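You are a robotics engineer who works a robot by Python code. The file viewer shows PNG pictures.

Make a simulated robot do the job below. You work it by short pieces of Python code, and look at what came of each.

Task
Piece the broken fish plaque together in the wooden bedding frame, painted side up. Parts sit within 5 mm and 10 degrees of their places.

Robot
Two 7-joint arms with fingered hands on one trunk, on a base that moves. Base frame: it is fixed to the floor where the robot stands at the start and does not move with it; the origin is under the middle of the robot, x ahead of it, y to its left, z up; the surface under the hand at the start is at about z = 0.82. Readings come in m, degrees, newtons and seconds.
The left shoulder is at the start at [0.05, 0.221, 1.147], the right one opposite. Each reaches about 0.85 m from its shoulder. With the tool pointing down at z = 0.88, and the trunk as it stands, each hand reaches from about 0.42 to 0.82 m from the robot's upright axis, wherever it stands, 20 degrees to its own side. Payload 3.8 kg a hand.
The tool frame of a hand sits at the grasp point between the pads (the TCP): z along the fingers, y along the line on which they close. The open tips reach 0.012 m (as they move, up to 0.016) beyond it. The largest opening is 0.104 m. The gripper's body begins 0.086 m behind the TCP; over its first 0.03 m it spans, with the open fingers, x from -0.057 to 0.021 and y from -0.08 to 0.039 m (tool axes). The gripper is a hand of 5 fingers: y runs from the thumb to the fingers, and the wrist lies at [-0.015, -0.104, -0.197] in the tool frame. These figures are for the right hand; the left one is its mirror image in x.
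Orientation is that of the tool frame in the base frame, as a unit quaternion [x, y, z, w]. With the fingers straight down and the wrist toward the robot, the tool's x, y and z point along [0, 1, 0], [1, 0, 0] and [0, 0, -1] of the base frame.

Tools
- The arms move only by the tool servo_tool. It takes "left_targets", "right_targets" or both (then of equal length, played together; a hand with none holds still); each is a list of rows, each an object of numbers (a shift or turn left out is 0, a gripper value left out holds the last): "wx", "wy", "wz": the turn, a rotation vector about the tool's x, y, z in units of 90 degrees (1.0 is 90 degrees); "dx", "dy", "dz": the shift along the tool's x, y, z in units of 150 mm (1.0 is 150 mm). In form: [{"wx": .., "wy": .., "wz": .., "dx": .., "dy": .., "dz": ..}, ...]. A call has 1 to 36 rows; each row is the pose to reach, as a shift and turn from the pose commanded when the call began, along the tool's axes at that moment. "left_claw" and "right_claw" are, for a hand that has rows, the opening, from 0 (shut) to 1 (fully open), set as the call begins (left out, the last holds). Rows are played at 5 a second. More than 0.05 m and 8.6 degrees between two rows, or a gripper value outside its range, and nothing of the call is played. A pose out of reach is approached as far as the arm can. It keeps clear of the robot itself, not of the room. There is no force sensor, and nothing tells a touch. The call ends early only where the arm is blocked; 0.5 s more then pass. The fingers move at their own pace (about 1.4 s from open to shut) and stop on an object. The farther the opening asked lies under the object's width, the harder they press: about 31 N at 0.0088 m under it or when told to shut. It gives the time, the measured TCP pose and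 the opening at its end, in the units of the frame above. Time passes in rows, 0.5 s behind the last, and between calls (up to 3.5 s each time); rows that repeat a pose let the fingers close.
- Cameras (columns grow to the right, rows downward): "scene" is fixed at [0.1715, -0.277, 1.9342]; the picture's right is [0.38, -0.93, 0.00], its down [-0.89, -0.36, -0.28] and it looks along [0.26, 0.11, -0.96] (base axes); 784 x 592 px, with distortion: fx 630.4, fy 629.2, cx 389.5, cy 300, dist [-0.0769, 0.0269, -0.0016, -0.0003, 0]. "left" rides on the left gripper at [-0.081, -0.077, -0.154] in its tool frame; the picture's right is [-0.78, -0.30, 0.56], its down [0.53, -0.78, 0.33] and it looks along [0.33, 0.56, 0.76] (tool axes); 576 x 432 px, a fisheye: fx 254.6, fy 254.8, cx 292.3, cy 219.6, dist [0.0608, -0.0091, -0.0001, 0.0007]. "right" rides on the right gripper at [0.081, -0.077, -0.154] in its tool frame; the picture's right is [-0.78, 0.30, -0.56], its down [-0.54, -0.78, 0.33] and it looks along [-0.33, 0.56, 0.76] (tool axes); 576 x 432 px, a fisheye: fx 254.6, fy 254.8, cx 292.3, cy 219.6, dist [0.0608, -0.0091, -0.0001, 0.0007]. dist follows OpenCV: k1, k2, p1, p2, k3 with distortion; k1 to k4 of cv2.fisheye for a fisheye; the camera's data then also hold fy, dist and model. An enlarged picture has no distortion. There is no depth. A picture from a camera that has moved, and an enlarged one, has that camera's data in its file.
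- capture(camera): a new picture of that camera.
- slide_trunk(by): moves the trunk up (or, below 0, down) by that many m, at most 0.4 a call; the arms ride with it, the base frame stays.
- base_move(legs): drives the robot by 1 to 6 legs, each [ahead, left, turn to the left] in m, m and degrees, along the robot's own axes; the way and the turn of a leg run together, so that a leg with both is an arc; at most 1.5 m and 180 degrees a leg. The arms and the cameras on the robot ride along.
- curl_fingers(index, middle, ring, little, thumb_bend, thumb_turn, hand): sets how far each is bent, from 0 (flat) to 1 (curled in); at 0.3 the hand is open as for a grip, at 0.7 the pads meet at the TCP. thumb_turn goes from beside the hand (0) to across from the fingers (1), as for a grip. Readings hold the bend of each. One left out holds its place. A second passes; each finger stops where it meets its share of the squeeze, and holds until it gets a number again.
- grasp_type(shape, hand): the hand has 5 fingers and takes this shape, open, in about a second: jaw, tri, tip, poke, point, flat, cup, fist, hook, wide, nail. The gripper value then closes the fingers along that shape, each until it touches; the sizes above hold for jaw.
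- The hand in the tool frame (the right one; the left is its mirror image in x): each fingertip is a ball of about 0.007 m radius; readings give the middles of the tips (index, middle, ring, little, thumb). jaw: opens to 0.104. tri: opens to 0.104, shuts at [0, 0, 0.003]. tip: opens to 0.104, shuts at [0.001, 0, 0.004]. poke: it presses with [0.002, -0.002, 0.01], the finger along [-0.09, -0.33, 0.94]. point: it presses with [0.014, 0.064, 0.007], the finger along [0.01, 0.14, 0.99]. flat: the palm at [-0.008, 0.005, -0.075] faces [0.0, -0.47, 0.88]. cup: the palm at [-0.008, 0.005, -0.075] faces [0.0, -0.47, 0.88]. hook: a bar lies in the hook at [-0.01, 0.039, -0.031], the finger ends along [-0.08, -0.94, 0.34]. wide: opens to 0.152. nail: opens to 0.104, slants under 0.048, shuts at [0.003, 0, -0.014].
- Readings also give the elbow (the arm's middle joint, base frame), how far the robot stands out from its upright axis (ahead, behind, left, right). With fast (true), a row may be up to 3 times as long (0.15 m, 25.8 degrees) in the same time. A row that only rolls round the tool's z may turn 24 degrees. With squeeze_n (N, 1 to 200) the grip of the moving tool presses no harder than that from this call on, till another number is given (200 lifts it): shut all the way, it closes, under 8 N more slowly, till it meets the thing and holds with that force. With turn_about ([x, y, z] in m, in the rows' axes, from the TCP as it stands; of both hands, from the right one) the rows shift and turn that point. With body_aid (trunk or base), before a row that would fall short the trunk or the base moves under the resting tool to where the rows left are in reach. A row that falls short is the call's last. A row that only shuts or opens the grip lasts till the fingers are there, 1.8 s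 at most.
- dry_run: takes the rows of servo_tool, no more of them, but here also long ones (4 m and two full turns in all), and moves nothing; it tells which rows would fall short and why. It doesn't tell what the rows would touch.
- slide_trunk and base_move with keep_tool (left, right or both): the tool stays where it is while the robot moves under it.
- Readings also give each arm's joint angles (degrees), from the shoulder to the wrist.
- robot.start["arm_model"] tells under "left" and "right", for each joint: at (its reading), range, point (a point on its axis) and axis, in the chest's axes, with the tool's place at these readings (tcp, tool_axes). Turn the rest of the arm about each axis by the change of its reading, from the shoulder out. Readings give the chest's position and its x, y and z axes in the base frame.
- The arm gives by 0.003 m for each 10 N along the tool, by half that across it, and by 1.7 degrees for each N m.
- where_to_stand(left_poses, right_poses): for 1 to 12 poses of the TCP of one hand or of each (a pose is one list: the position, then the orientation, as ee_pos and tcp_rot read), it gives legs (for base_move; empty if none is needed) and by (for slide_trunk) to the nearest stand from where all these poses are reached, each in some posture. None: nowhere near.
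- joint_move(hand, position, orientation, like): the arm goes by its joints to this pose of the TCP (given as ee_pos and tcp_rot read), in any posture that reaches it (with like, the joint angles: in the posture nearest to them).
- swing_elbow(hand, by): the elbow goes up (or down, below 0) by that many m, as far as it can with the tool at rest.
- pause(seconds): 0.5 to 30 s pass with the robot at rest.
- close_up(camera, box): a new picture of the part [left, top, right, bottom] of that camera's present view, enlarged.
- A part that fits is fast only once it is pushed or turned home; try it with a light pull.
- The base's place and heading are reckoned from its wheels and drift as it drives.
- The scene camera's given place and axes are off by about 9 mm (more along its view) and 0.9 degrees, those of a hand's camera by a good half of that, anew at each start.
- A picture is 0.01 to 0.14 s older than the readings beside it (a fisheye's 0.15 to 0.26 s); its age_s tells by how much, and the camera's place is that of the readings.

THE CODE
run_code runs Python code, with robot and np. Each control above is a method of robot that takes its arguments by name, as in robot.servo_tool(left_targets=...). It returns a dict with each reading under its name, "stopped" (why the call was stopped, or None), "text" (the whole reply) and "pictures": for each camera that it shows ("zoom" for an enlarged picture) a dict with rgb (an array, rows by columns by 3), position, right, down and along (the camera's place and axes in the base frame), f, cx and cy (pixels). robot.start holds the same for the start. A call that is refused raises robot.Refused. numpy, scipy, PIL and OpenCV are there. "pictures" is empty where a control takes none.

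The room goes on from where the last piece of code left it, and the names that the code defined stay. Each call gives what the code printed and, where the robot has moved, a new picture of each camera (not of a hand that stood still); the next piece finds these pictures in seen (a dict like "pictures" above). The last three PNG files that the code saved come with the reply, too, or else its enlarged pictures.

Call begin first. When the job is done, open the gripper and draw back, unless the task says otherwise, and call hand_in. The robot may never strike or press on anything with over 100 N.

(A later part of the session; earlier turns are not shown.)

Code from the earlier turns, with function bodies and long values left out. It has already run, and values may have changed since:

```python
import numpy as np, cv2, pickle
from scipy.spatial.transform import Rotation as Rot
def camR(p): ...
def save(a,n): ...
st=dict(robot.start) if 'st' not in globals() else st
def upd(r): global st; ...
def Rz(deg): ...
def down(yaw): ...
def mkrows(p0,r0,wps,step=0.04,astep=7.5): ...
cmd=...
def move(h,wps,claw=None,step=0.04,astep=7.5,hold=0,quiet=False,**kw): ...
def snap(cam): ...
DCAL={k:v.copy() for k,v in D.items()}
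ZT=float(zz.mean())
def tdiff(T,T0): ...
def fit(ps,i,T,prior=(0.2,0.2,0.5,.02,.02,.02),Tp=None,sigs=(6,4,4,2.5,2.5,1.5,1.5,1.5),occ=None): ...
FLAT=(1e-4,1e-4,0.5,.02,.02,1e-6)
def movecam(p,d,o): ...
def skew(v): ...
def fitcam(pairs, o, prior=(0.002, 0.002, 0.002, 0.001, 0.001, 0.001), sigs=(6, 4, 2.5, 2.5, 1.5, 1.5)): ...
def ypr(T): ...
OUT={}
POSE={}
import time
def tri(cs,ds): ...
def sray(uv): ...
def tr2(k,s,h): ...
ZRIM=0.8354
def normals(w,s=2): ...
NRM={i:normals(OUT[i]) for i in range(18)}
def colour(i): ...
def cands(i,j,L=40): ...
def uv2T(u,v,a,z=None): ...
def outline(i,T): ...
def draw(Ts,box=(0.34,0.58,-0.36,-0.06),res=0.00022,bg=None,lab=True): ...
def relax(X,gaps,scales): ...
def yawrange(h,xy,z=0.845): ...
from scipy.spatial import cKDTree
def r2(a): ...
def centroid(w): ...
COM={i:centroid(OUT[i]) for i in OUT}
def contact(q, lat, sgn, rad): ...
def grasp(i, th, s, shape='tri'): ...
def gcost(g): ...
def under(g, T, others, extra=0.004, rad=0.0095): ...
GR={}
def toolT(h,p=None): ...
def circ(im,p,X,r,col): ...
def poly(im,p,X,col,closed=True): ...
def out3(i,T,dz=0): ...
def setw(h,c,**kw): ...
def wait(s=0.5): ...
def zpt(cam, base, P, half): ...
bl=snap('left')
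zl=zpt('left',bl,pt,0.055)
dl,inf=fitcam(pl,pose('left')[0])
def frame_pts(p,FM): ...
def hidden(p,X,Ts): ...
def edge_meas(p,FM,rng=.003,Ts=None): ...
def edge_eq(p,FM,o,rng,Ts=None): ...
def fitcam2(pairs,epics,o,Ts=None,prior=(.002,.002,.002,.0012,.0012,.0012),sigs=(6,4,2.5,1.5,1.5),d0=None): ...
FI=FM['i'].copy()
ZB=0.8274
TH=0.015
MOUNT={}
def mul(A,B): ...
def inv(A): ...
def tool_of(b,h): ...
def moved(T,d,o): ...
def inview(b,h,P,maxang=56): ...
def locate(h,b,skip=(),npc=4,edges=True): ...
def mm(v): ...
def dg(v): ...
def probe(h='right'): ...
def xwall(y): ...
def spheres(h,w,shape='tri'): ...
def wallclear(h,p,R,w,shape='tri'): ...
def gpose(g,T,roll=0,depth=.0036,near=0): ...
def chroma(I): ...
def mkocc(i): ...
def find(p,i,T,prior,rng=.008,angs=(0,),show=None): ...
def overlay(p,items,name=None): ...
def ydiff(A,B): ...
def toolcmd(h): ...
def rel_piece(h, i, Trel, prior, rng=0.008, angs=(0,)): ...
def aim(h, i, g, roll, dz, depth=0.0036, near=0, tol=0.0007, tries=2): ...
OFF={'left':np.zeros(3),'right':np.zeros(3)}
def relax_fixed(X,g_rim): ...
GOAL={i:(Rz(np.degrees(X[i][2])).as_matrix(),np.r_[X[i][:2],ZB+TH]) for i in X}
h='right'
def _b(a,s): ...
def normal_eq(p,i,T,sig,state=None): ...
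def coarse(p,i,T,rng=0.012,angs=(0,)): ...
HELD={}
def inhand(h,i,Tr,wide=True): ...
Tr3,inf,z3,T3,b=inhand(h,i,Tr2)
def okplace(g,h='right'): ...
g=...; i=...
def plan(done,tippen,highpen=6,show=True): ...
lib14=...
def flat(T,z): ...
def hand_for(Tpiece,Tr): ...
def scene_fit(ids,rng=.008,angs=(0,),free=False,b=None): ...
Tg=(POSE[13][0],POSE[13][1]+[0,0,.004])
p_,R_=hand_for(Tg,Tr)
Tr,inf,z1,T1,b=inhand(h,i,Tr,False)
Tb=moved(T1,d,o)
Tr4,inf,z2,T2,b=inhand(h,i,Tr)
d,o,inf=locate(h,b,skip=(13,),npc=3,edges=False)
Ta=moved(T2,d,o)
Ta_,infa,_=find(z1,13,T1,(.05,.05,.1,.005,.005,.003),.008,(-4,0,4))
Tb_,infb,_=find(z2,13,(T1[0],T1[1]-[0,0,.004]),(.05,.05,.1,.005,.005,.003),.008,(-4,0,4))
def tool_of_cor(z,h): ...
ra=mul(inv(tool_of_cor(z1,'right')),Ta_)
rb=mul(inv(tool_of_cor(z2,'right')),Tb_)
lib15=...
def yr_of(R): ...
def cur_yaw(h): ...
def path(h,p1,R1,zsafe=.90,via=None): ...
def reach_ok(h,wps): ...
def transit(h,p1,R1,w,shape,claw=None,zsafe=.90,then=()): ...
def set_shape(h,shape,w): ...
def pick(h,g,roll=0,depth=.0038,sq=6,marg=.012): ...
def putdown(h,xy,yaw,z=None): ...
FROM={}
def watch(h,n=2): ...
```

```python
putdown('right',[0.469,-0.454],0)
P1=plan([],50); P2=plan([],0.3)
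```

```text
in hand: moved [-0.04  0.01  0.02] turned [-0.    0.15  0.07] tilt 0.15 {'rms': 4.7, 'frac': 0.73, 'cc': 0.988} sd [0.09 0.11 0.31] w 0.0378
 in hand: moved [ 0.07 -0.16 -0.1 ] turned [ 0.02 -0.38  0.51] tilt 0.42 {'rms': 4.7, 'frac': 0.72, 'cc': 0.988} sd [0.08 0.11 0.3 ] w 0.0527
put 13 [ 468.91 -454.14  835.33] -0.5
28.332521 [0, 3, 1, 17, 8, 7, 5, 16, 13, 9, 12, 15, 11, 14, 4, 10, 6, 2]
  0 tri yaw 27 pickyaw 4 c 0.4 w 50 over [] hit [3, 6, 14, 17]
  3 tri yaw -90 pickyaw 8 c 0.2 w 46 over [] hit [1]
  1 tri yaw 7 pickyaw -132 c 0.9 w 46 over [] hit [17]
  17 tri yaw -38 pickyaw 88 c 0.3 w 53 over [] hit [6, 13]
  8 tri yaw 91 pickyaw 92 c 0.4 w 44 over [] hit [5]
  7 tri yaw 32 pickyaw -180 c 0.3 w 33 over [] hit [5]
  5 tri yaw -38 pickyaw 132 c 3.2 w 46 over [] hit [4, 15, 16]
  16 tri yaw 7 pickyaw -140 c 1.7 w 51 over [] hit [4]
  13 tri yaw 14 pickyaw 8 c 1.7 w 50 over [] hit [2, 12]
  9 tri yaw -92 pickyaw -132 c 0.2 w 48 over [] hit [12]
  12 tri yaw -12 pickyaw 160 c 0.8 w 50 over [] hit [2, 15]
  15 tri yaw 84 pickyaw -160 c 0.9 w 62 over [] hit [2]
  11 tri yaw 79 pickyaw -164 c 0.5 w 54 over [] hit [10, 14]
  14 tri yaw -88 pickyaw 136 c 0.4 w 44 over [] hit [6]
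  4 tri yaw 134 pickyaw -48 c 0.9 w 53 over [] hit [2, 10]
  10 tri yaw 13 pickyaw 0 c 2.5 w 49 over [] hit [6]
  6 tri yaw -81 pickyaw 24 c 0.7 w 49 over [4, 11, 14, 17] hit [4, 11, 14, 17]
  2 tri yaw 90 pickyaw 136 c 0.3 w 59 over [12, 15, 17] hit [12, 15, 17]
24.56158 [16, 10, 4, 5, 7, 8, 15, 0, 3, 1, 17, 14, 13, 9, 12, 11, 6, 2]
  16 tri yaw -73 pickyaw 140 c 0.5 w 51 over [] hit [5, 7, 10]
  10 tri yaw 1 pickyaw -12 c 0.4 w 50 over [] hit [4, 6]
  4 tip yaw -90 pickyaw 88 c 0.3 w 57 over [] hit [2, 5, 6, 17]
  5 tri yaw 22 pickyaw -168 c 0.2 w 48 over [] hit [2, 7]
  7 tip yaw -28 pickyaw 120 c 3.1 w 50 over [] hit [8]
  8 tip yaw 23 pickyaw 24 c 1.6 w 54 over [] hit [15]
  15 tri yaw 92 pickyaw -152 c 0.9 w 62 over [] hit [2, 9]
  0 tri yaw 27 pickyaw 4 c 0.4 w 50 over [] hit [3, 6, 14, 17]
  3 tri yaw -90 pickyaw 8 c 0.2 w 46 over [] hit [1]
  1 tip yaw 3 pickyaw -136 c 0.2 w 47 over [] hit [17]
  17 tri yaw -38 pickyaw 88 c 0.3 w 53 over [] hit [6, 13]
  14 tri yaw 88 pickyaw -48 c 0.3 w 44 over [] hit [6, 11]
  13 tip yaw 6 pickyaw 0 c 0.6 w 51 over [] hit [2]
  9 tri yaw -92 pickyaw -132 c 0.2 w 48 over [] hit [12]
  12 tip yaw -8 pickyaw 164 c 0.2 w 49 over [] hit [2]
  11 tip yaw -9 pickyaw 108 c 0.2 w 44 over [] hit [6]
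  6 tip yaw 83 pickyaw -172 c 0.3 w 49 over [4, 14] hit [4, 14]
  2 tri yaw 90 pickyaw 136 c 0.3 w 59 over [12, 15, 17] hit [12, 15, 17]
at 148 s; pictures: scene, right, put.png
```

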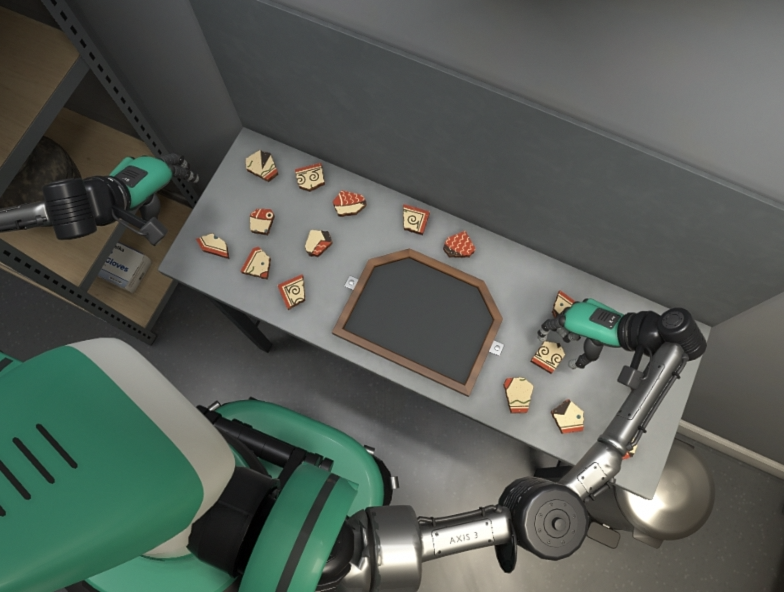

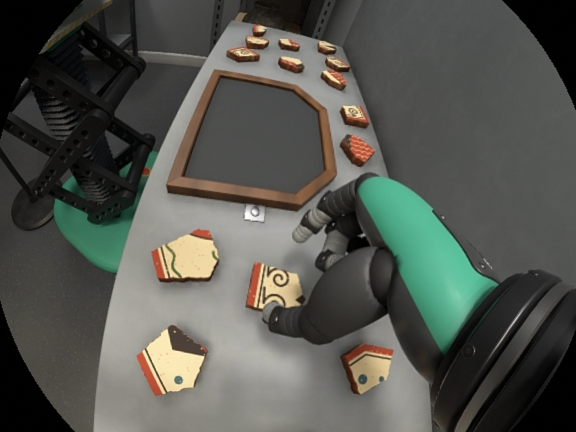

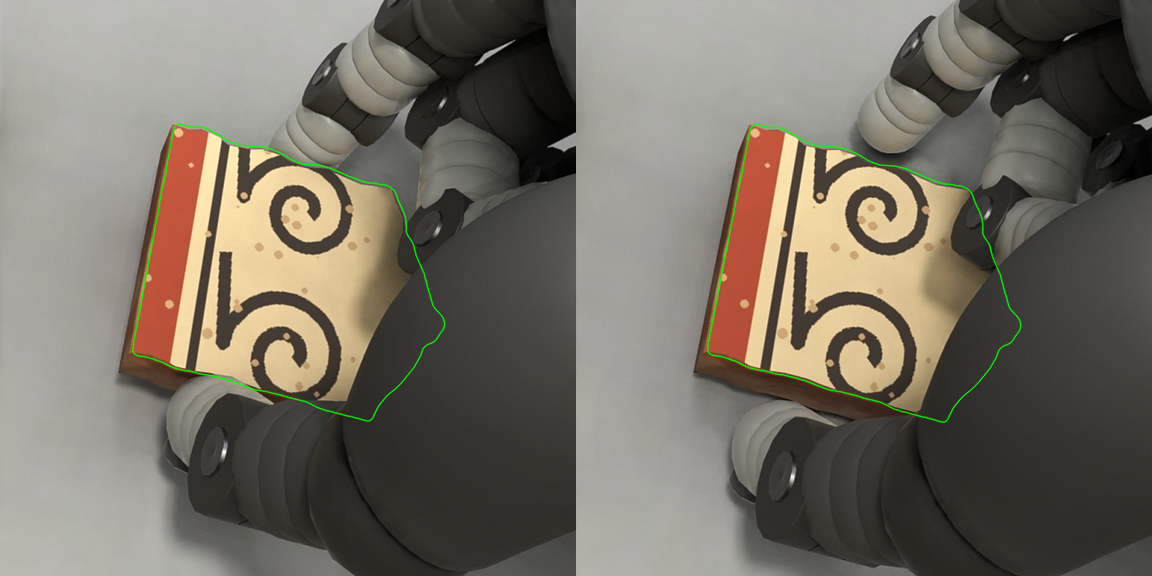

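```python
lib16=r'''
def sdist(j,Tj,q):
    # signed distance of points q (world xy) to shard j
    l=(q-Tj[1][:2])@flat(Tj,0)[0][:2,:2]; d,k=TREE[j].query(l); return d*np.sign(((l-OUT[j][k])*NRM[j][k]).sum(1))
TREE={i:cKDTree(OUT[i]) for i in OUT}
def fdist(q):
    d=[]
    for k in range(6):
        a,b=FI[k],FI[(k+1)%6]; t=(b-a)/np.linalg.norm(b-a); n=np.array([-t[1],t[0]])
        if n@(FI.mean(0)-a)<0: n=-n
        d.append((q-a)@n)
    return np.min(d,0)
def clear(i,T,detail=False):
    q=outline(i,flat(T,0))[::2]; c={'rim':fdist(q).min()}
    for j in DONE:
        if j!=i and np.linalg.norm(POSE[j][1][:2]-T[1][:2])<.09:
            v=sdist(j,POSE[j],q).min()
            if v<.01: c[j]=v
    return {k:round(float(v)*1e3,2) for k,v in c.items()} if detail else min(c.values())
def shifted(T,dx,da=0): return Rz(da).as_matrix()@T[0],T[1]+np.r_[dx[:2],dx[2] if len(dx)>2 else 0]
def target(i):
    # the planned pose, nudged so that it clears what already lies there
    def f(x):
        T=shifted(GOAL[i],x[:2]/1e3,x[2]); c=clear(i,T,True)
        return (x[0]**2+x[1]**2+(x[2]*.45)**2)*.3+sum(max(0,(.5 if k=='rim' else .9)-v)**2*4 for k,v in c.items())
    from scipy.optimize import minimize
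    x=minimize(f,np.zeros(3),method='Nelder-Mead',options=dict(initial_simplex=np.r_[np.zeros((1,3)),np.eye(3)*.5],xatol=.03,fatol=.003)).x
    return shifted(GOAL[i],x[:2]/1e3,x[2])
def standoff(i,Tg,g,want=.002):
    c0=clear(i,Tg); best=(min(c0,want),np.zeros(2))
    for r in (.0005,.001,.0015,.002,.003,.004,.006):
        for a in range(0,360,15):
            d=r*np.array([np.cos(np.radians(a)),np.sin(np.radians(a))]); c=min(clear(i,shifted(Tg,d)),want)-r*.08
            if c>best[0] and clear(i,shifted(Tg,d/2))>c0-.0002: best=(c,d)
    return best[1]
def balls_world(g,T,extra=(0,.002,.004,.006)):
    sg=np.array([1]*(len(g['balls'])-1)+[-1])[:,None]
    return np.vstack([g['balls']+g['ax']*(e-.002)*sg for e in extra])@T[0][:2,:2].T+T[1][:2]
def floor_z(g,T):
    # lowest height for the underside of the fingertips
    b=balls_world(g,T); z=ZB+.002; what='bed'; R_=.008
    def drop(d): return R_-np.sqrt(R_**2-np.clip(d,0,R_)**2) if d<R_+.0005 else 1
    d=fdist(b).min()
    if ZRIM-drop(d)>z: z=ZRIM-drop(d); what='rim'
    for j in DONE:
        d=sdist(j,POSE[j],b).min()-.001
        if ZB+TH-drop(d)>z: z=ZB+TH-drop(d); what=j
    return z,what
def observe(h,wide=False):
    H=HELD[h]; i=H['i']; wait(.5)
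    Tr,inf,z,T,b=inhand(h,i,H['Tr'],wide)
    if inf['cc']<.85 or inf['frac']<.3: save(overlay(z,[(i,T,(0,255,0))]),'bad.png'); raise RuntimeError('held shard not seen well')
    d,o,li=locate(h,b,skip=(i,),npc=3); H['Tr']=Tr
    Tw=moved(T,d,o); Tt=moved(tool_of(b,h),d,o); H.update(Tw=Tw,Tt=Tt,z=movecam(z,d,o),b=b,d=d,o=o)
    print('  locate',li['pcs'],li['ne'],li['mad'],'sd',np.round(li['sd'][3:],2),'true-cmd',mm(Tt[1]-cmd[h][0]))
    if li['sd'][3:].max()>.6: raise RuntimeError('camera not located well')
    return Tw
def goto_piece(h,Tw,Tg,step=.004,rot=True,dead=0.):
    Q=Rot.from_matrix(Tg[0]@Tw[0].T) if rot else Rot.identity(); p,R=cmd[h]; e=Tg[1]-Tw[1]
    pn=Tw[1]+e+Q.apply(p-Tw[1]); r=move(h,(pn,Q*R),step=step,astep=2,quiet=True,hold=1)
    if r.get('bad'): raise RuntimeError('move fell short')
def err(Tw,Tg): return mm(Tw[1]-Tg[1]),round(ydiff(Tw,Tg),2),round(ypr(Tw)[1],2)
def place_hover(h,Tg=None):
    H=HELD[h]; i=H['i']; g=H['g']; Tg=Tg or target(i); off=standoff(i,Tg,g); To=shifted(Tg,off)
    fz,what=max(floor_z(g,Tg),floor_z(g,To),key=lambda a:a[0]); H.update(Tg=Tg,To=To,fz=fz)
    print('target',mm(Tg[1]-GOAL[i][1]),round(ydiff(Tg,GOAL[i]),2),clear(i,Tg,True),'standoff',mm(off),clear(i,To,True),'fingers over',what,mm(fz))
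    Th=shifted(To,[0,0,.019]); p,R=hand_for(Th,H['Tr'])
    transit(h,p,R,g['w'],g['shape'],then=[(p-[0,0,.02],R)])
    move(h,(p,R),quiet=True,step=.015,hold=1)
    for k in range(3):
        Tw=observe(h,wide=(k==0)); e=err(Tw,Th); print(' hover err',e,clear(i,Tw,True))
        if clear(i,Tw)>min(.0012,clear(i,To)-.0004) and abs(e[1])<1 and e[2]<1.5 and np.abs(e[0]).max()<1.5: break
        goto_piece(h,Tw,Th)
    else: print(' hover not settled'); 
    return Tw
def release_top(h):
    H=HELD[h]; below=H['Tw'][1][2]-(H['Tt'][1][2]-.011)     # fingertips' underside below the shard's top
    return max(ZB+TH+.0004,H['fz']+.0005+below)
def place_down(h):
    H=HELD[h]; i=H['i']; zt=release_top(h); Tg,To=H['Tg'],H['To']; print(' release gap',mm(zt-ZB-TH))
    zl=max(zt,ZB+TH+.0015); Tw=H['Tw']; Tr0=H['Tr']
    e=(To[1]-Tw[1])[:2]; Td=(To[0],np.r_[To[1][:2],zl])
    goto_piece(h,Tw,Td,step=.003); Tw=observe(h,wide=True); print(' down err',err(Tw,Td),clear(i,Tw,True))
    if np.abs(tdiff(H['Tr'],Tr0)[:3]).max()>.04 or abs(H['Tr'][1][2]-Tr0[1][2])>.0015 or Tw[1][2]-zl>.002: raise RuntimeError('something is in the way')
    Tf=(Tg[0],np.r_[Tg[1][:2],release_top(h)])
    for k in range(3):
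        e=err(Tw,Tf)
        if np.linalg.norm(e[0][:2])<.55 and abs(e[1])<.6 and abs(e[0][2])<.8 and clear(i,Tw)>-.0001: break
        goto_piece(h,Tw,Tf,step=.002); Tw=observe(h); print(' home err',err(Tw,Tf),clear(i,Tw,True))
    return Tw
def place_release(h,extra=.003):
    H=HELD[h]; i=H['i']; g=H['g']; z1=H['z']; im1=overlay(z1,[(i,H['Tw'],(0,255,0))])
    setw(h,(g['w']+extra)/.104); wait(.5); print(' opened to',st[h+'_gripper_width'],'of',round(g['w'],4))
    b=snap(h); d,o,li=locate(h,b,skip=(i,),npc=2); z=movecam(zpt(h,b,H['Tw'][1],.048),d,o)
    T,inf,sd=find(z,i,flat(H['Tw'],ZB+TH),(.05,.05,.1,.004,.004,.004),.006,(-4,0,4))
    print(' released: off target',err(T,H['Tg']),inf,clear(i,T,True))
    save(np.hstack([im1,overlay(z,[(i,T,(0,255,0))])]),'put.png')
    POSE[i]=flat(T,ZB+TH); HELD.pop(h); DONE.append(i)
    if abs(T[1][2]-ZB-TH)>.001 or ypr(T)[1]>1.5: print(' NOT FLAT'); return False
    move(h,(cmd[h][0]+[0,0,.014],cmd[h][1]),quiet=True,step=.004); move(h,(np.r_[cmd[h][0][:2],.9],cmd[h][1]),quiet=True,step=.02)
    return True
def place(h):
    place_hover(h); place_down(h); return place_release(h)
YR={'right':(-95,138),'left':(-138,95)}
def picks(i,h,rolls=(0,),shapes=('tri','tip'),yr=None,cmax=4,wall=.008):
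    out=[]; near=25 if h=='right' else -25; yr=yr or YR[h]
    for g in GR[i]:
        if g['c']>cmax or g['shape'] not in shapes: continue
        for roll in rolls:
            if g['shape']=='tri' and roll: continue
            p,R,yaw=gpose(g,POSE[i],roll,near=near)
            if not yr[0]<=yaw<=yr[1]: break
            cl=wallclear(h,p,R.as_matrix(),g['w']+.012,g['shape'])
            if cl>wall: out.append((g,roll,yaw,cl)); break
    return out
def direct(i,h='right',rolls=(0,),yr=None,n=4,high=False,cmax=4):
    res=[]; near=25 if h=='right' else -25
    for g,roll,yaw,cl in picks(i,h,rolls,yr=yr,cmax=cmax):
        if (g['hit']&set(DONE)) and not high: continue
        p,R,y2=gpose(g,GOAL[i],roll,near=near)
        if not YR[h][0]<=y2<=YR[h][1] or wallclear(h,p,R.as_matrix(),g['w']+.01,g['shape'])<.015: continue
        m=20 if h=='right' else -20
        res.append((g['c']+.3*(g['shape']=='tip')+abs(roll)*.02+sum(max(0,abs(y-m)-80)**2/1500 for y in (yaw,y2)),g,roll,yaw,y2,cl))
    res.sort(key=lambda r:r[0]); out=[]
    for r in res:
        if not any(r[1]['shape']==o[1]['shape'] and abs(r[3]-o[3])<14 for o in out): out.append(r)
    for c,g,roll,yaw,y2,cl in out[:n]: print('  ',i,g['shape'],'th',g['th'],'s',round(g['s']*1e3),'c',round(g['c'],1),g['ang'],'w',round(g['w']*1e3),'roll',roll,'pick',round(yaw),'place',round(y2),'wall',round(cl*1e3),'hit',sorted(g['hit']))
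    return [(r[1],r[2]) for r in out]
'''
open('lib16.py','w').write(lib16); exec(lib16); DONE=[]
ORDER=[16,10,4,5,7,8,15,0,3,1,17,14,13,9,12,11,6,2]
for k,j in enumerate(ORDER):
    DONE=ORDER[:k]; print(j); direct(j,rolls=(0,-10,10,-20,20,-30),n=3,high=j in(6,2))
DONE=[]
```

```text
16
   16 tip th 316 s -1 c 0.4 [1, 5] w 51 roll 0 pick -44 place 103 wall 223 hit [5, 7, 10]
   16 tip th 276 s 2 c 0.4 [2, -1] w 56 roll 0 pick -84 place 63 wall 173 hit [4, 7, 10]
   16 tip th 332 s 1 c 0.6 [5, 9] w 49 roll 0 pick -28 place 119 wall 218 hit [5, 10]
10
   10 tri th 348 s -1 c 0.4 [-5, -4, -1] w 50 roll 0 pick -12 place 1 wall 33 hit [4, 6]
   10 tip th 348 s -1 c 0.3 [-6, -1] w 49 roll 0 pick -12 place 1 wall 34 hit [4, 6]
   10 tri th 332 s 1 c 1.3 [11, 13, 12] w 46 roll 0 pick -28 place -15 wall 31 hit [4]
4
   4 tip th 100 s 2 c 0.4 [0, -1] w 58 roll -20 pick 100 place -78 wall 25 hit [2, 5, 6]
   4 tip th 280 s -2 c 0.5 [1, 0] w 58 roll 20 pick -80 place 102 wall 26 hit [2, 5, 6]
   4 tip th 84 s -2 c 0.8 [-7, 4] w 56 roll -10 pick 84 place -94 wall 9 hit [5, 6, 17]
5
7
   7 tip th 120 s 3 c 3.1 [26, -13] w 50 roll 0 pick 120 place -27 wall 126 hit [8]
8
   8 tip th 24 s 5 c 1.6 [15, 2] w 54 roll 0 pick 24 place 23 wall 185 hit [15]
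   8 tip th 40 s 0 c 2.8 [11, 23] w 60 roll 0 pick 40 place 39 wall 181 hit [15]
15
   15 tip th 28 s -2 c 0.8 [9, 5] w 62 roll 0 pick 28 place -88 wall 205 hit [2]
   15 tri th 24 s -1 c 1.0 [2, -9, 2] w 62 roll 0 pick 24 place -92 wall 207 hit [2, 12]
   15 tip th 44 s -1 c 3.0 [-19, -8] w 65 roll 0 pick 44 place -72 wall 201 hit [2, 9]
0
   0 tri th 308 s 1 c 0.4 [5, -2, 0] w 55 roll 0 pick -52 place -29 wall 16 hit [1, 3, 14]
   0 tip th 4 s 3 c 0.4 [-2, -3] w 50 roll 0 pick 4 place 27 wall 8 hit [3, 6]
   0 tip th 312 s 3 c 0.5 [0, -1] w 54 roll 0 pick -48 place -25 wall 19 hit [1, 3, 14]
3
1
17
   17 tri th 88 s 0 c 0.3 [1, 3, 8] w 53 roll 0 pick 88 place -38 wall 196 hit [6, 13]
   17 tip th 84 s -2 c 0.2 [-1, 4] w 53 roll 0 pick 84 place -42 wall 201 hit [6, 13]
   17 tip th 100 s 4 c 2.1 [-7, 15] w 55 roll 0 pick 100 place -26 wall 179 hit [6, 13]
14
   14 tri th 312 s 1 c 0.3 [-2, 6, 1] w 44 roll 0 pick -48 place 88 wall 112 hit [6, 11]
   14 tip th 308 s 0 c 0.1 [-3, -2] w 44 roll 0 pick -52 place 84 wall 118 hit [6]
   14 tip th 324 s -3 c 0.9 [4, 12] w 45 roll 0 pick -36 place 100 wall 116 hit [6]
13
   13 tip th 0 s 0 c 0.6 [11, 10] w 51 roll 0 pick 0 place 6 wall 129 hit [2]
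   13 tri th 8 s 3 c 1.7 [10, 3, 16] w 50 roll 0 pick 8 place 14 wall 130 hit [2, 12]
   13 tip th 16 s -1 c 3.0 [1, 24] w 54 roll 0 pick 16 place 22 wall 126 hit [2]
9
   9 tri th 44 s 2 c 0.2 [2, 4, -4] w 48 roll 0 pick 44 place 84 wall 204 hit [12]
   9 tip th 44 s 2 c 0.2 [1, -4] w 48 roll 0 pick 44 place 84 wall 204 hit [12]
   9 tip th 60 s -2 c 1.0 [-14, 9] w 48 roll 0 pick 60 place 100 wall 202 hit [12]
12
11
   11 tip th 104 s 0 c 0.2 [1, -1] w 44 roll -10 pick 104 place -13 wall 14 hit [6]
   11 tip th 120 s 4 c 0.7 [-5, -1] w 44 roll -20 pick 120 place 3 wall 19 hit [6]
   11 tip th 88 s -5 c 1.6 [-11, -12] w 41 roll -10 pick 88 place -29 wall 39 hit [6]
6
   6 tip th 60 s -3 c 0.6 [1, -4] w 45 roll 0 pick 60 place -45 wall 91 hit [11, 14, 17]
   6 tri th 24 s 2 c 0.7 [4, -4, 3] w 49 roll 0 pick 24 place -81 wall 102 hit [4, 11, 14, 17]
   6 tri th 104 s -4 c 1.0 [1, -10, 6] w 46 roll 0 pick 104 place -1 wall 53 hit [0, 10, 11, 17]
2
   2 tip th 76 s -1 c 0.4 [3, 9] w 52 roll -10 pick 76 place 29 wall 17 hit [5, 13]
   2 tip th 16 s -3 c 0.5 [0, -7] w 43 roll -10 pick 16 place -31 wall 10 hit [4, 12]
   2 tip th 60 s -1 c 0.6 [8, -3] w 53 roll -10 pick 60 place 13 wall 9 hit [4, 5, 12, 13]
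at 148 s; pictures: none, as the robot has not moved
```

```python
t0=time.time()
pick('right',grasp(16,316,-0.001,'tip'),sq=5)
Tw=place_hover('right')
H=HELD['right']; save(overlay(H['z'],[(16,H['Tw'],(0,255,0)),(16,flat(H['Tg'],ZB),(0,200,255))]),'a.png'); print(time.time()-t0)
```

```text
pick 16 tip yaw -44 roll 0 wall 223.09
 aim dz 0.02 err [-1.23 -1.46 -1.23] yaw err 0.06 {'rms': 3.7, 'frac': 0.78, 'cc': 0.994}
 aim dz 0 err [-0.83 -1.5  -2.38] yaw err -0.06 {'rms': 5.5, 'frac': 0.71, 'cc': 0.973}
 aim dz 0 err [-0.18 -0.36  0.24] yaw err -0.1 {'rms': 5.5, 'frac': 0.71, 'cc': 0.979}
 in hand: moved [-0.6  -0.5   0.63] turned [ 0.37 -0.29  2.64] tilt 0.47 {'rms': 6.7, 'frac': 0.64, 'cc': 0.981} sd [0.06 0.62 0.83] w 0.0442
target [0. 0. 0.] 0.0 {'rim': 0.57} standoff [-1.45  0.39] {'rim': 2.04} fingers over bed 829.4
 in hand: moved [-0.46 -0.    0.23] turned [-0.09  0.46  0.25] tilt 0.47 {'rms': 5.4, 'frac': 0.68, 'cc': 0.985} sd [0.27 0.43 0.67] w 0.0442
  locate [(4, 0.997), (6, 0.995), (9, 0.999)] 652 0.03 sd [0.03 0.02 0.03] true-cmd [0.8  1.62 0.52]
 hover err (array([1.26, 1.76, 0.28]), np.float64(0.01), np.float64(0.34)) {'rim': 0.89}
 in hand: moved [-0.02  0.12 -0.06] turned [-0.06  0.02  1.33] tilt 0.23 {'rms': 5.4, 'frac': 0.68, 'cc': 0.988} sd [0.2  0.32 0.49] w 0.0437
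  locate [(4, 0.997), (6, 0.993), (9, 0.999)] 651 0.04 sd [0.03 0.02 0.03] true-cmd [1.76 1.92 0.2 ]
 hover err (array([ 0.95,  0.41, -0.27]), np.float64(-1.32), np.float64(0.4)) {'rim': 0.75}
 in hand: moved [-0.1  -0.1  -0.11] turned [ 0.04 -0.02 -0.07] tilt 0.4 {'rms': 5.2, 'frac': 0.68, 'cc': 0.987} sd [0.19 0.32 0.49] w 0.0436
  locate [(4, 0.997), (6, 0.995), (9, 0.999)] 647 0.04 sd [0.03 0.02 0.03] true-cmd [2.17 1.95 0.46]
 hover err (array([ 0.56, -0.08,  0.37]), np.float64(-0.26), np.float64(0.32)) {'rim': 1.42}
147.30992245674133
at 171 s; pictures: scene, right, pick.png, a.png
```

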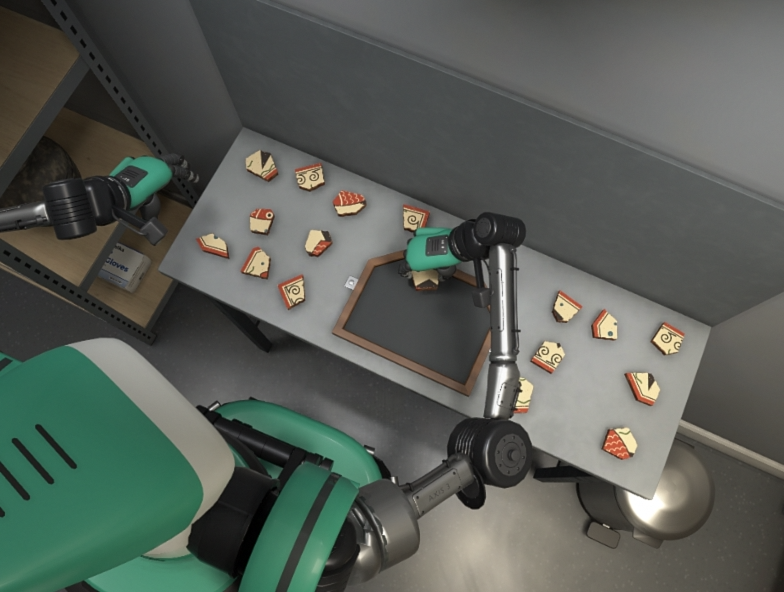

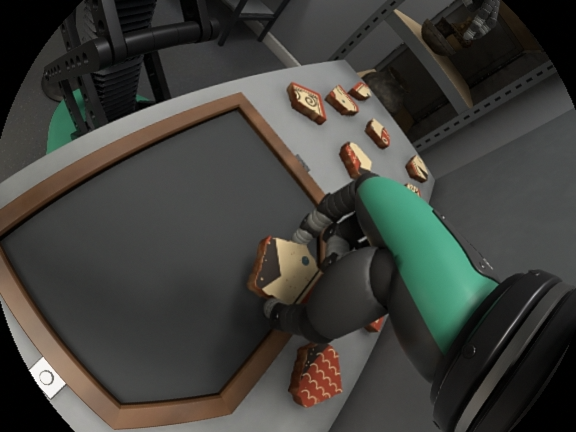

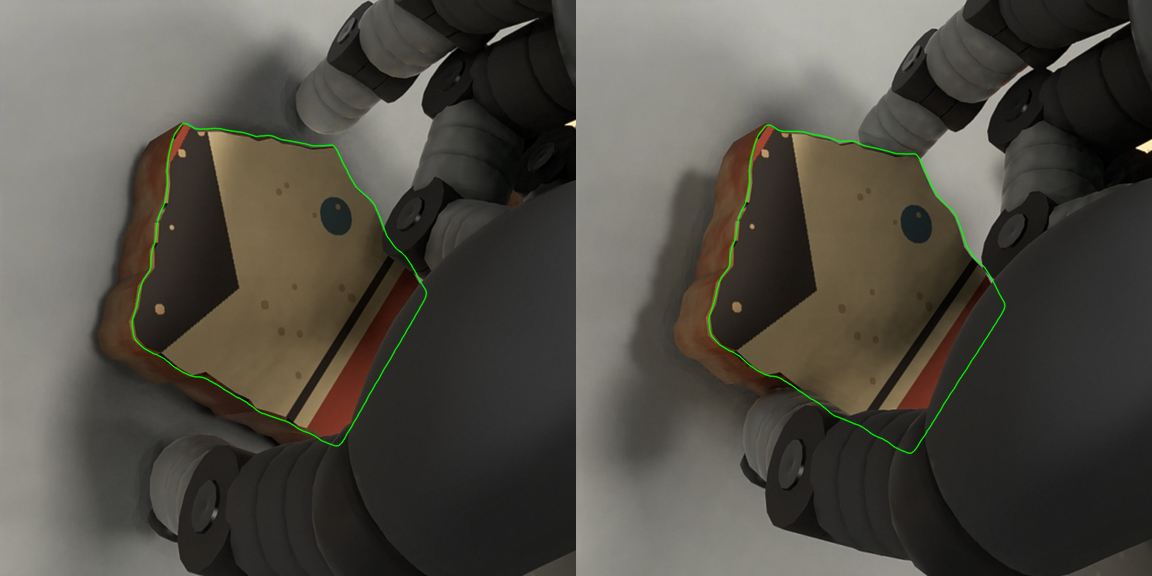

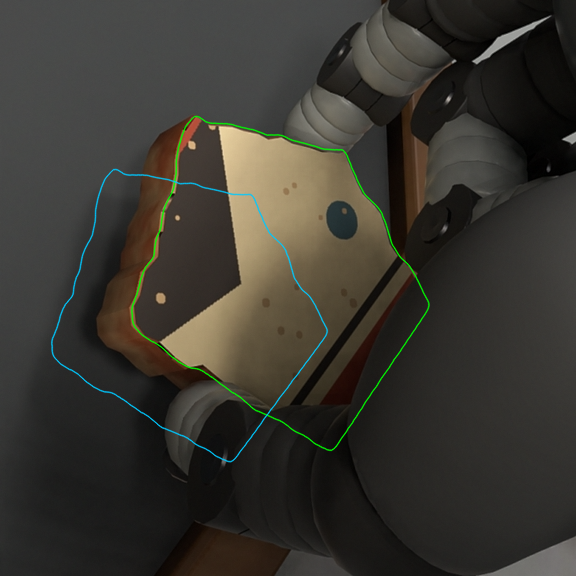

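```python
Tw=place_down('right')
H=HELD['right']; save(overlay(H['z'],[(16,H['Tw'],(0,255,0)),(16,flat(H['Tg'],ZB),(0,200,255))]),'a.png')
```

```text
release gap 0.4
 in hand: moved [-0.28  0.03 -0.15] turned [ 0.22 -0.19 -0.92] tilt 0.61 {'rms': 5.4, 'frac': 0.68, 'cc': 0.982} sd [0.26 0.43 0.66] w 0.0436
  locate [(4, 0.997), (6, 0.997), (9, 0.998)] 642 0.09 sd [0.03 0.02 0.02] true-cmd [ 1.38  2.31 -0.27]
 down err (array([-0.51,  0.47, -0.59]), np.float64(1.18), np.float64(0.58)) {'rim': 2.38}
 in hand: moved [-0.06  0.08 -0.05] turned [ 0.07 -0.37 -0.1 ] tilt 0.41 {'rms': 5.7, 'frac': 0.68, 'cc': 0.983} sd [0.2  0.33 0.51] w 0.0436
  locate [(4, 0.997), (6, 0.995), (9, 0.998)] 630 0.1 sd [0.03 0.02 0.02] true-cmd [ 1.42  2.86 -0.04]
 home err (array([0.03, 0.67, 0.28]), np.float64(0.25), np.float64(0.22)) {'rim': 0.59}
 in hand: moved [-0.16  0.06 -0.09] turned [ 0.08 -0.03 -0.1 ] tilt 0.3 {'rms': 5.8, 'frac': 0.68, 'cc': 0.981} sd [0.21 0.34 0.51] w 0.0436
  locate [(4, 0.997), (6, 0.996), (9, 0.999)] 634 0.1 sd [0.03 0.02 0.02] true-cmd [1.31 2.4  0.13]
 home err (array([ 0.01, -0.35,  0.28]), np.float64(-0.17), np.float64(0.26)) {'rim': 0.5}
at 175 s; pictures: scene, right, a.png
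```

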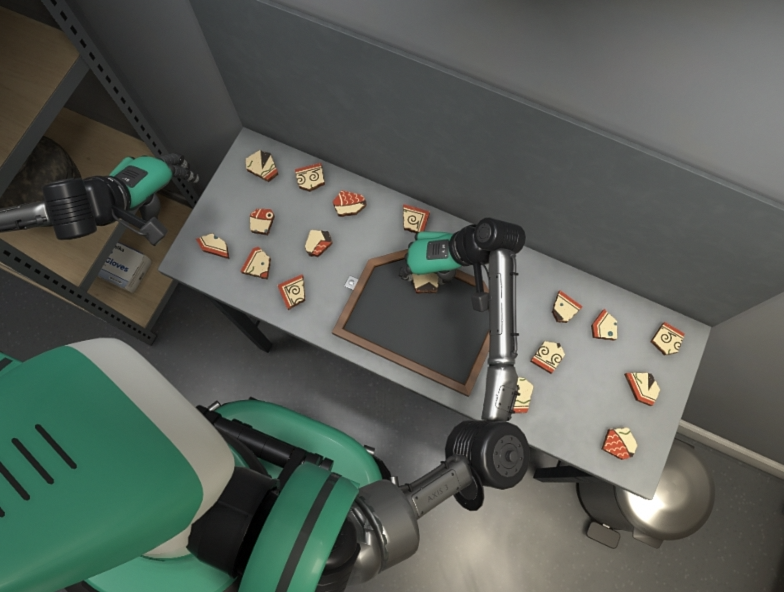

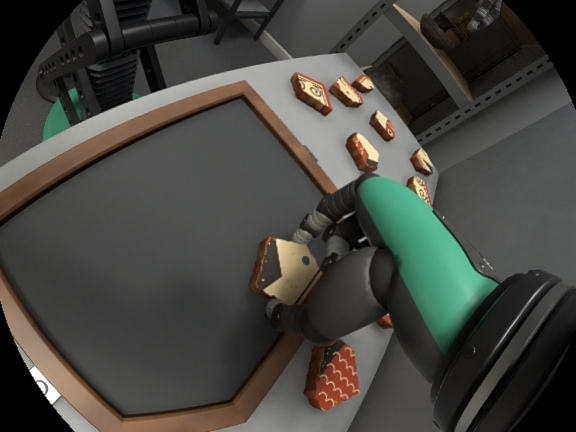

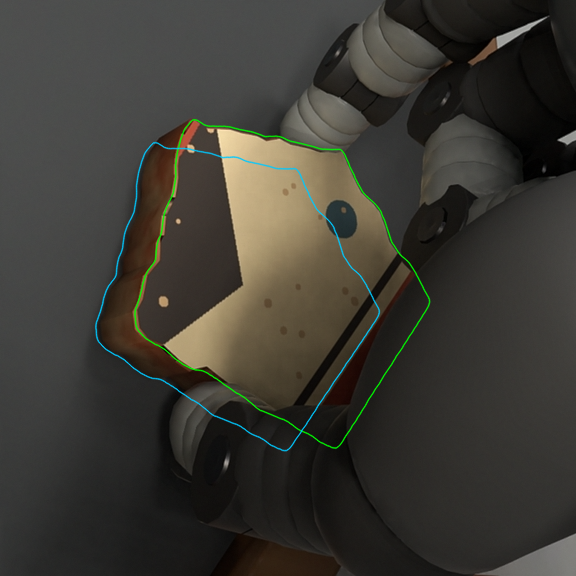

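```python
def verify(ids=None,rng=.005):
    ids=ids or [j for j in DONE]; r=scene_fit(ids,rng,(-3,0,3))
    for j,(T,inf,z) in r.items():
        if inf['cc']>.9 and inf['frac']>.35:
            print('  scene',j,'moved',mm(T[1]-POSE[j][1])[:2],round(ydiff(T,POSE[j]),2),'off goal',mm(T[1]-GOAL[j][1])[:2] if j in DONE else '',round(ydiff(T,GOAL[j]),2),inf['cc'],inf['frac']); POSE[j]=T
        else: print('  scene',j,'not seen',inf)
    return r
print(place_release('right'))
pick('right',grasp(10,348,-0.001,'tri'),sq=6)
_=verify()
```

```text
opened to 0.0546 of 0.0509
 released: off target (array([ 0.05, -0.41,  0.81]), np.float64(-0.09), np.float64(0.24)) {'rms': 5.6, 'frac': 0.69, 'cc': 0.98} {'rim': 0.48}
True
pick 10 tri yaw -12 roll 0 wall 32.82
 aim dz 0.02 err [ 1.38  1.12 -0.72] yaw err 0.23 {'rms': 3.1, 'frac': 0.82, 'cc': 0.997}
 aim dz 0 err [ 1.75  0.61 -1.03] yaw err 0.23 {'rms': 3.6, 'frac': 0.81, 'cc': 0.997}
 aim dz 0 err [ 1.3  -0.98  0.67] yaw err 0.24 {'rms': 3.4, 'frac': 0.82, 'cc': 0.997}
 aim dz 0 err [ 0.15 -0.45  0.26] yaw err 0.23 {'rms': 3.6, 'frac': 0.81, 'cc': 0.997}
 in hand: moved [-3.73 -4.68  0.28] turned [  0.05   1.13 -10.83] tilt 1.13 {'rms': 4.2, 'frac': 0.78, 'cc': 0.992} sd [0.25 0.42 0.72] w 0.0398
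  scene 16 moved [ 0.28 -0.08] 0.13 off goal [ 0.32 -0.49] 0.04 0.999 0.98
at 195 s; pictures: scene, right, put.png, pick.png
```

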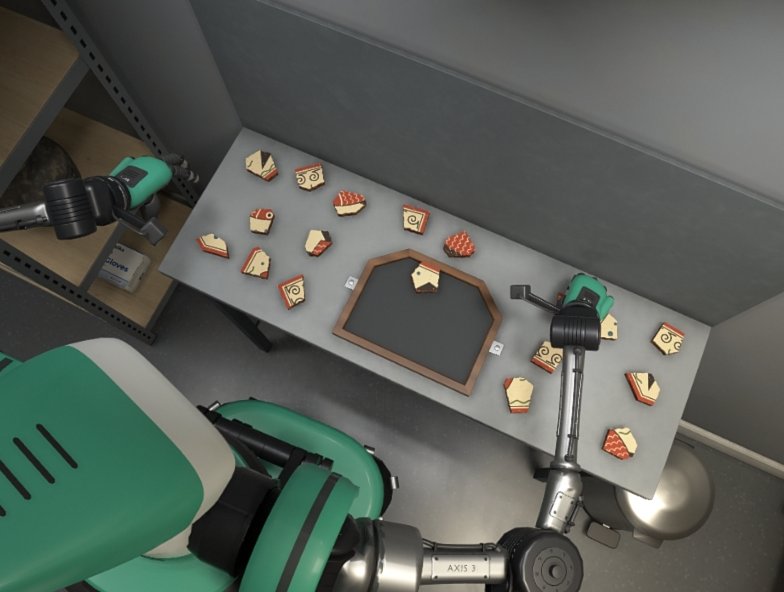

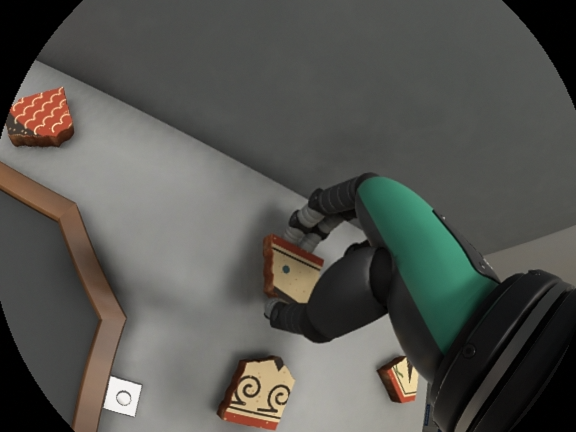

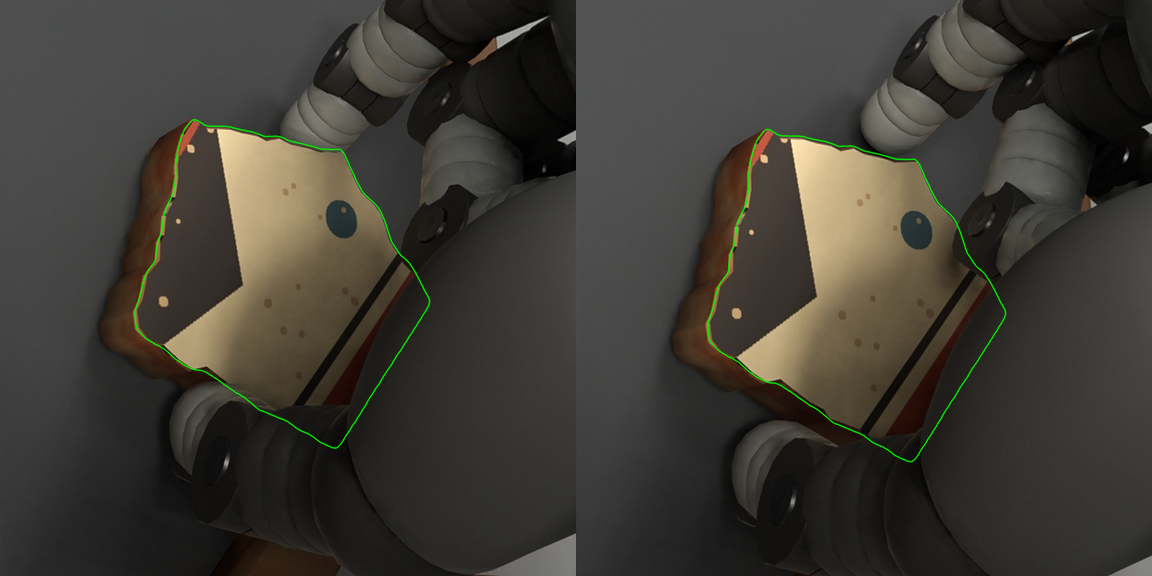

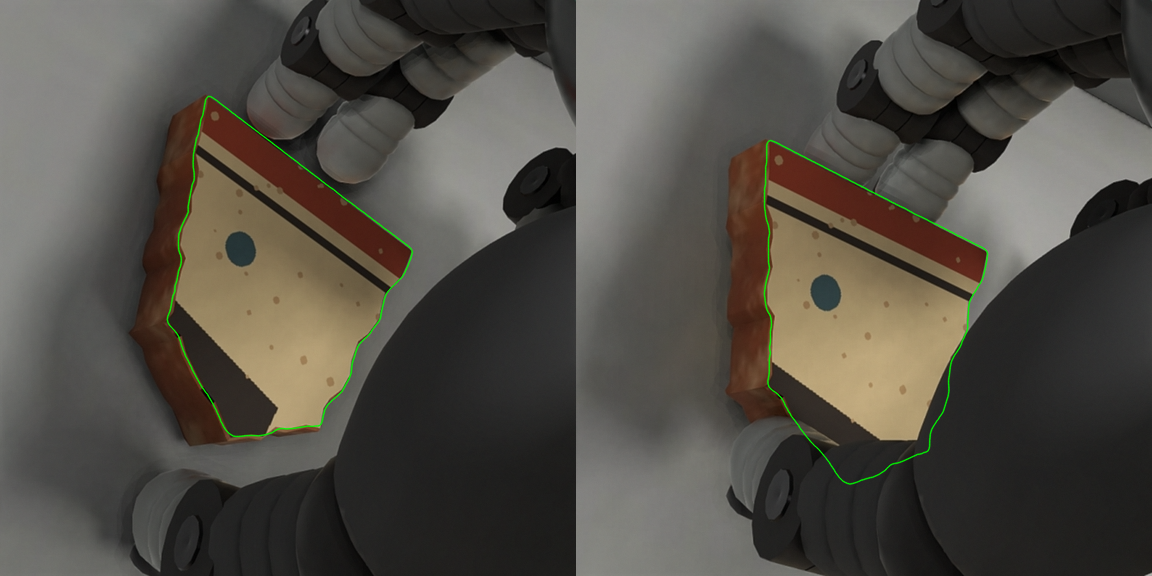

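```python
lib17=r'''
def regrip(h):
    H=HELD[h]; Ti=inv(H['Tr']); ay=Ti[0][:,1]; th=np.degrees(np.arctan2(ay[1],ay[0])); Rm=r2(np.radians(th))
    c=(Ti[0]@[0,0,.0034]+Ti[1])[:2]; a,s=(c-COM[H['i']])@Rm; g=grasp(H['i'],th,s,H['g']['shape'])
    if g is None: print(' no grasp model'); return
    al=(g['balls']-c)@Rm[:,0]; g['wopen']=2*max(al[:-1].max()-.007,-al[-1]-.008); H['g']=g
    print(' grip now th',round(th,1),'s',mm(s),g['ang'],'w',mm(g['w']),'open to',mm(g['wopen']))
'''
open('lib17.py','w').write(lib17); exec(lib17)
watch('right'); regrip('right')
b=snap('right'); d,o,li=locate('right',b,skip=(16,),npc=4); print(li)
zs=zpt('scene',snap('scene'),POSE[16][1],.05); zh=movecam(zpt('right',b,POSE[16][1],.04),d,o); print(inview(b,'right',POSE[16][1]))
bl=snap('left'); dl,ol,li=locate('left',bl,skip=(16,),npc=6); print(li); zl=movecam(zpt('left',bl,POSE[16][1],.04),dl,ol)
for ps in ([zs,zl],[zs]):
    T,inf,sd=fit(ps,16,POSE[16],(1e-4,1e-4,.1,.003,.003,.003)); print(mm(T[1]),inf,mm(sd[3:]))
```

```text
in hand: moved [-0.27 -0.24 -0.06] turned [-0.44 -0.32  0.18] tilt 0.85 {'rms': 4.2, 'frac': 0.78, 'cc': 0.99} sd [0.26 0.44 0.72] w 0.0401
 in hand: moved [-0.02 -0.01  0.  ] turned [-0.03 -0.12  0.06] tilt 0.76 {'rms': 4.2, 'frac': 0.78, 'cc': 0.99} sd [0.25 0.43 0.72] w 0.0401
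[[0.0089, 0.0247, 0.0043], [-0.0085, 0.0263, 0.0034], [-0.0249, -0.004, -0.0653], [-0.0366, -0.0044, -0.0697], [-0.0006, -0.031, 0.002]]
 grip now th -22.6 s 3.01 [5, 5, 19] w 46.06 open to 52.96
{'pcs': [(13, -0.22)], 'ne': 149, 'nall': 149, 'mad': 0.02, 'sd': array([1.8916, 1.9798, 1.3539, 0.2713, 0.1555, 0.4673])}
Traceback (most recent call last):
  File "code46", line 13, in <module>
    zs=zpt('scene',snap('scene'),POSE[16][1],.05); zh=movecam(zpt('right',b,POSE[16][1],.04),d,o); print(inview(b,'right',POSE[16][1]))
                                                              ~~~^^^^^^^^^^^^^^^^^^^^^^^^^^^
Refused: -19 is not a number from 0 to 576
at 203 s; pictures: scene, 805_zoom.png, 806_zoom.png, 808_zoom.png
```

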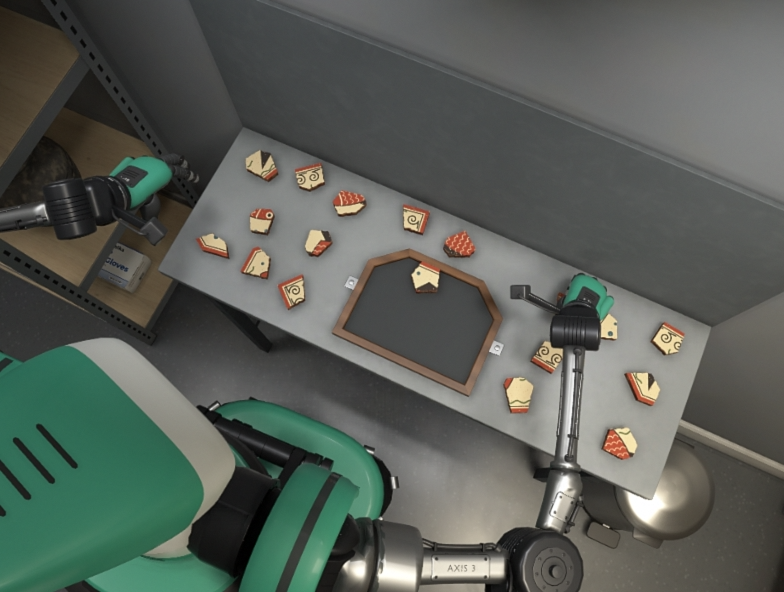

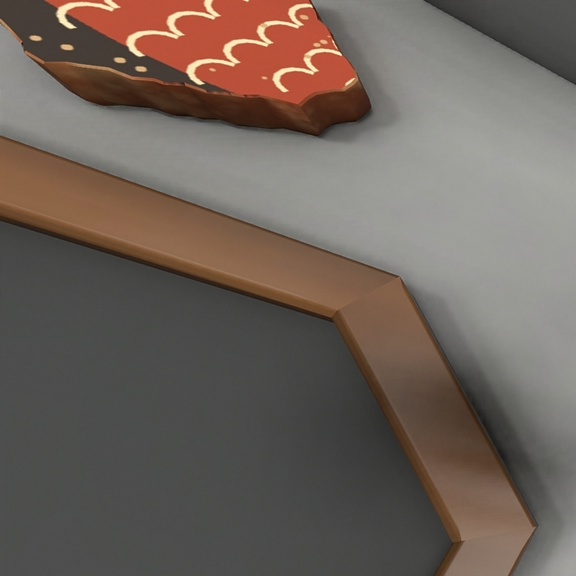

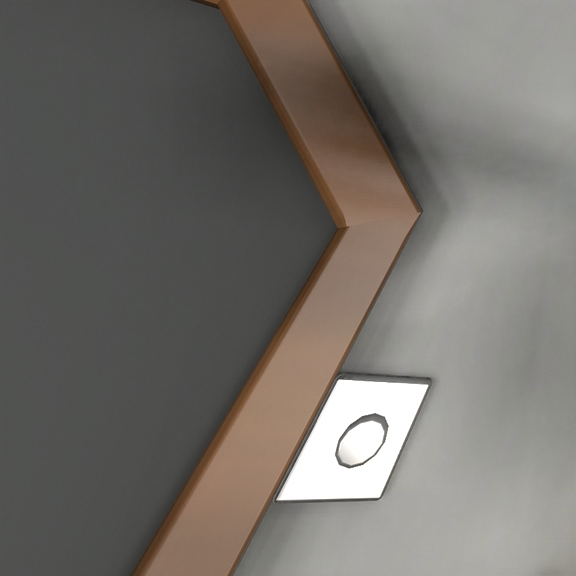

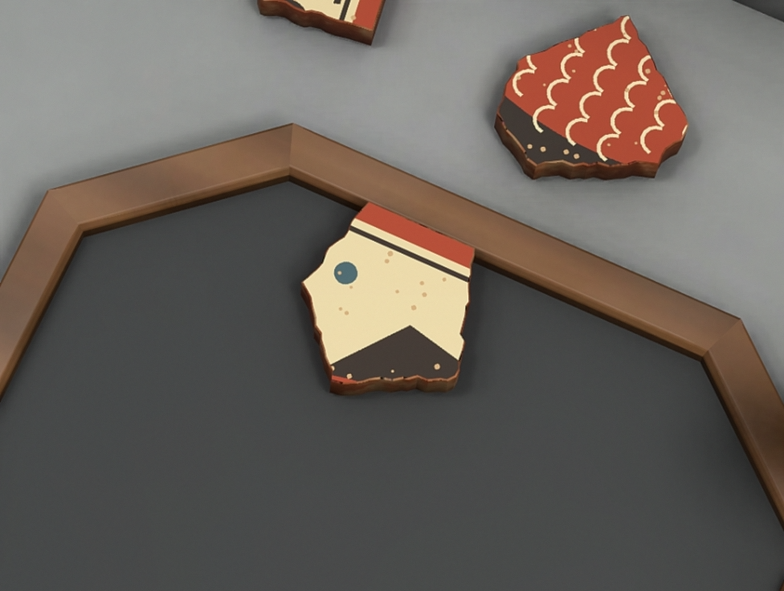

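```python
bl=snap('left'); dl,ol,li=locate('left',bl,skip=(16,),npc=6); print(li); zl=movecam(zpt('left',bl,POSE[16][1],.04),dl,ol)
for ps in ([zs,zl],[zs]):
    T,inf,sd=fit(ps,16,POSE[16],(1e-4,1e-4,.1,.003,.003,.003)); print(mm(T[1]),inf,mm(sd[3:]))
r=verify([13,11,15])
z13=zpt('right',snap('right'),POSE[13][1],.045); T,inf,sd=find(z13,13,POSE[13],(.003,.003,.1,.004,.004,.002)); print(mm(T[1]-POSE[13][1]),inf)
save(np.hstack([overlay(z13,[(13,POSE[13],(0,255,0))]),overlay(zl,[(16,POSE[16],(0,255,0))])]),'a.png')
```

```text
{'pcs': [(7, 0.996), (8, 0.997), (5, 0.997), (9, 0.999), (6, 0.997), (0, 0.996)], 'ne': 0, 'nall': 0, 'mad': None, 'sd': array([0.5913, 0.5484, 0.1394, 0.112 , 0.1375, 0.1162])}
[ 523.75 -193.32  843.37] [{'rms': 3.0, 'frac': 0.97, 'cc': 0.997}, {'rms': 3.8, 'frac': 0.85, 'cc': 0.973}] [0.02 0.03 0.04]
[ 524.03 -193.27  842.41] [{'rms': 3.0, 'frac': 0.98, 'cc': 0.999}] [0.35 0.08 1.05]
  scene 13 moved [2.35 0.68] -0.11 off goal  -7.06 0.993 0.79
  scene 11 moved [-0.12  0.04] 0.18 off goal  117.43 0.974 0.62
  scene 15 moved [-0.   -0.03] 0.0 off goal  116.28 0.999 0.94
[-0.96  0.69  1.04] {'rms': 3.1, 'frac': 0.88, 'cc': 0.998}
at 203 s; pictures: a.png
```

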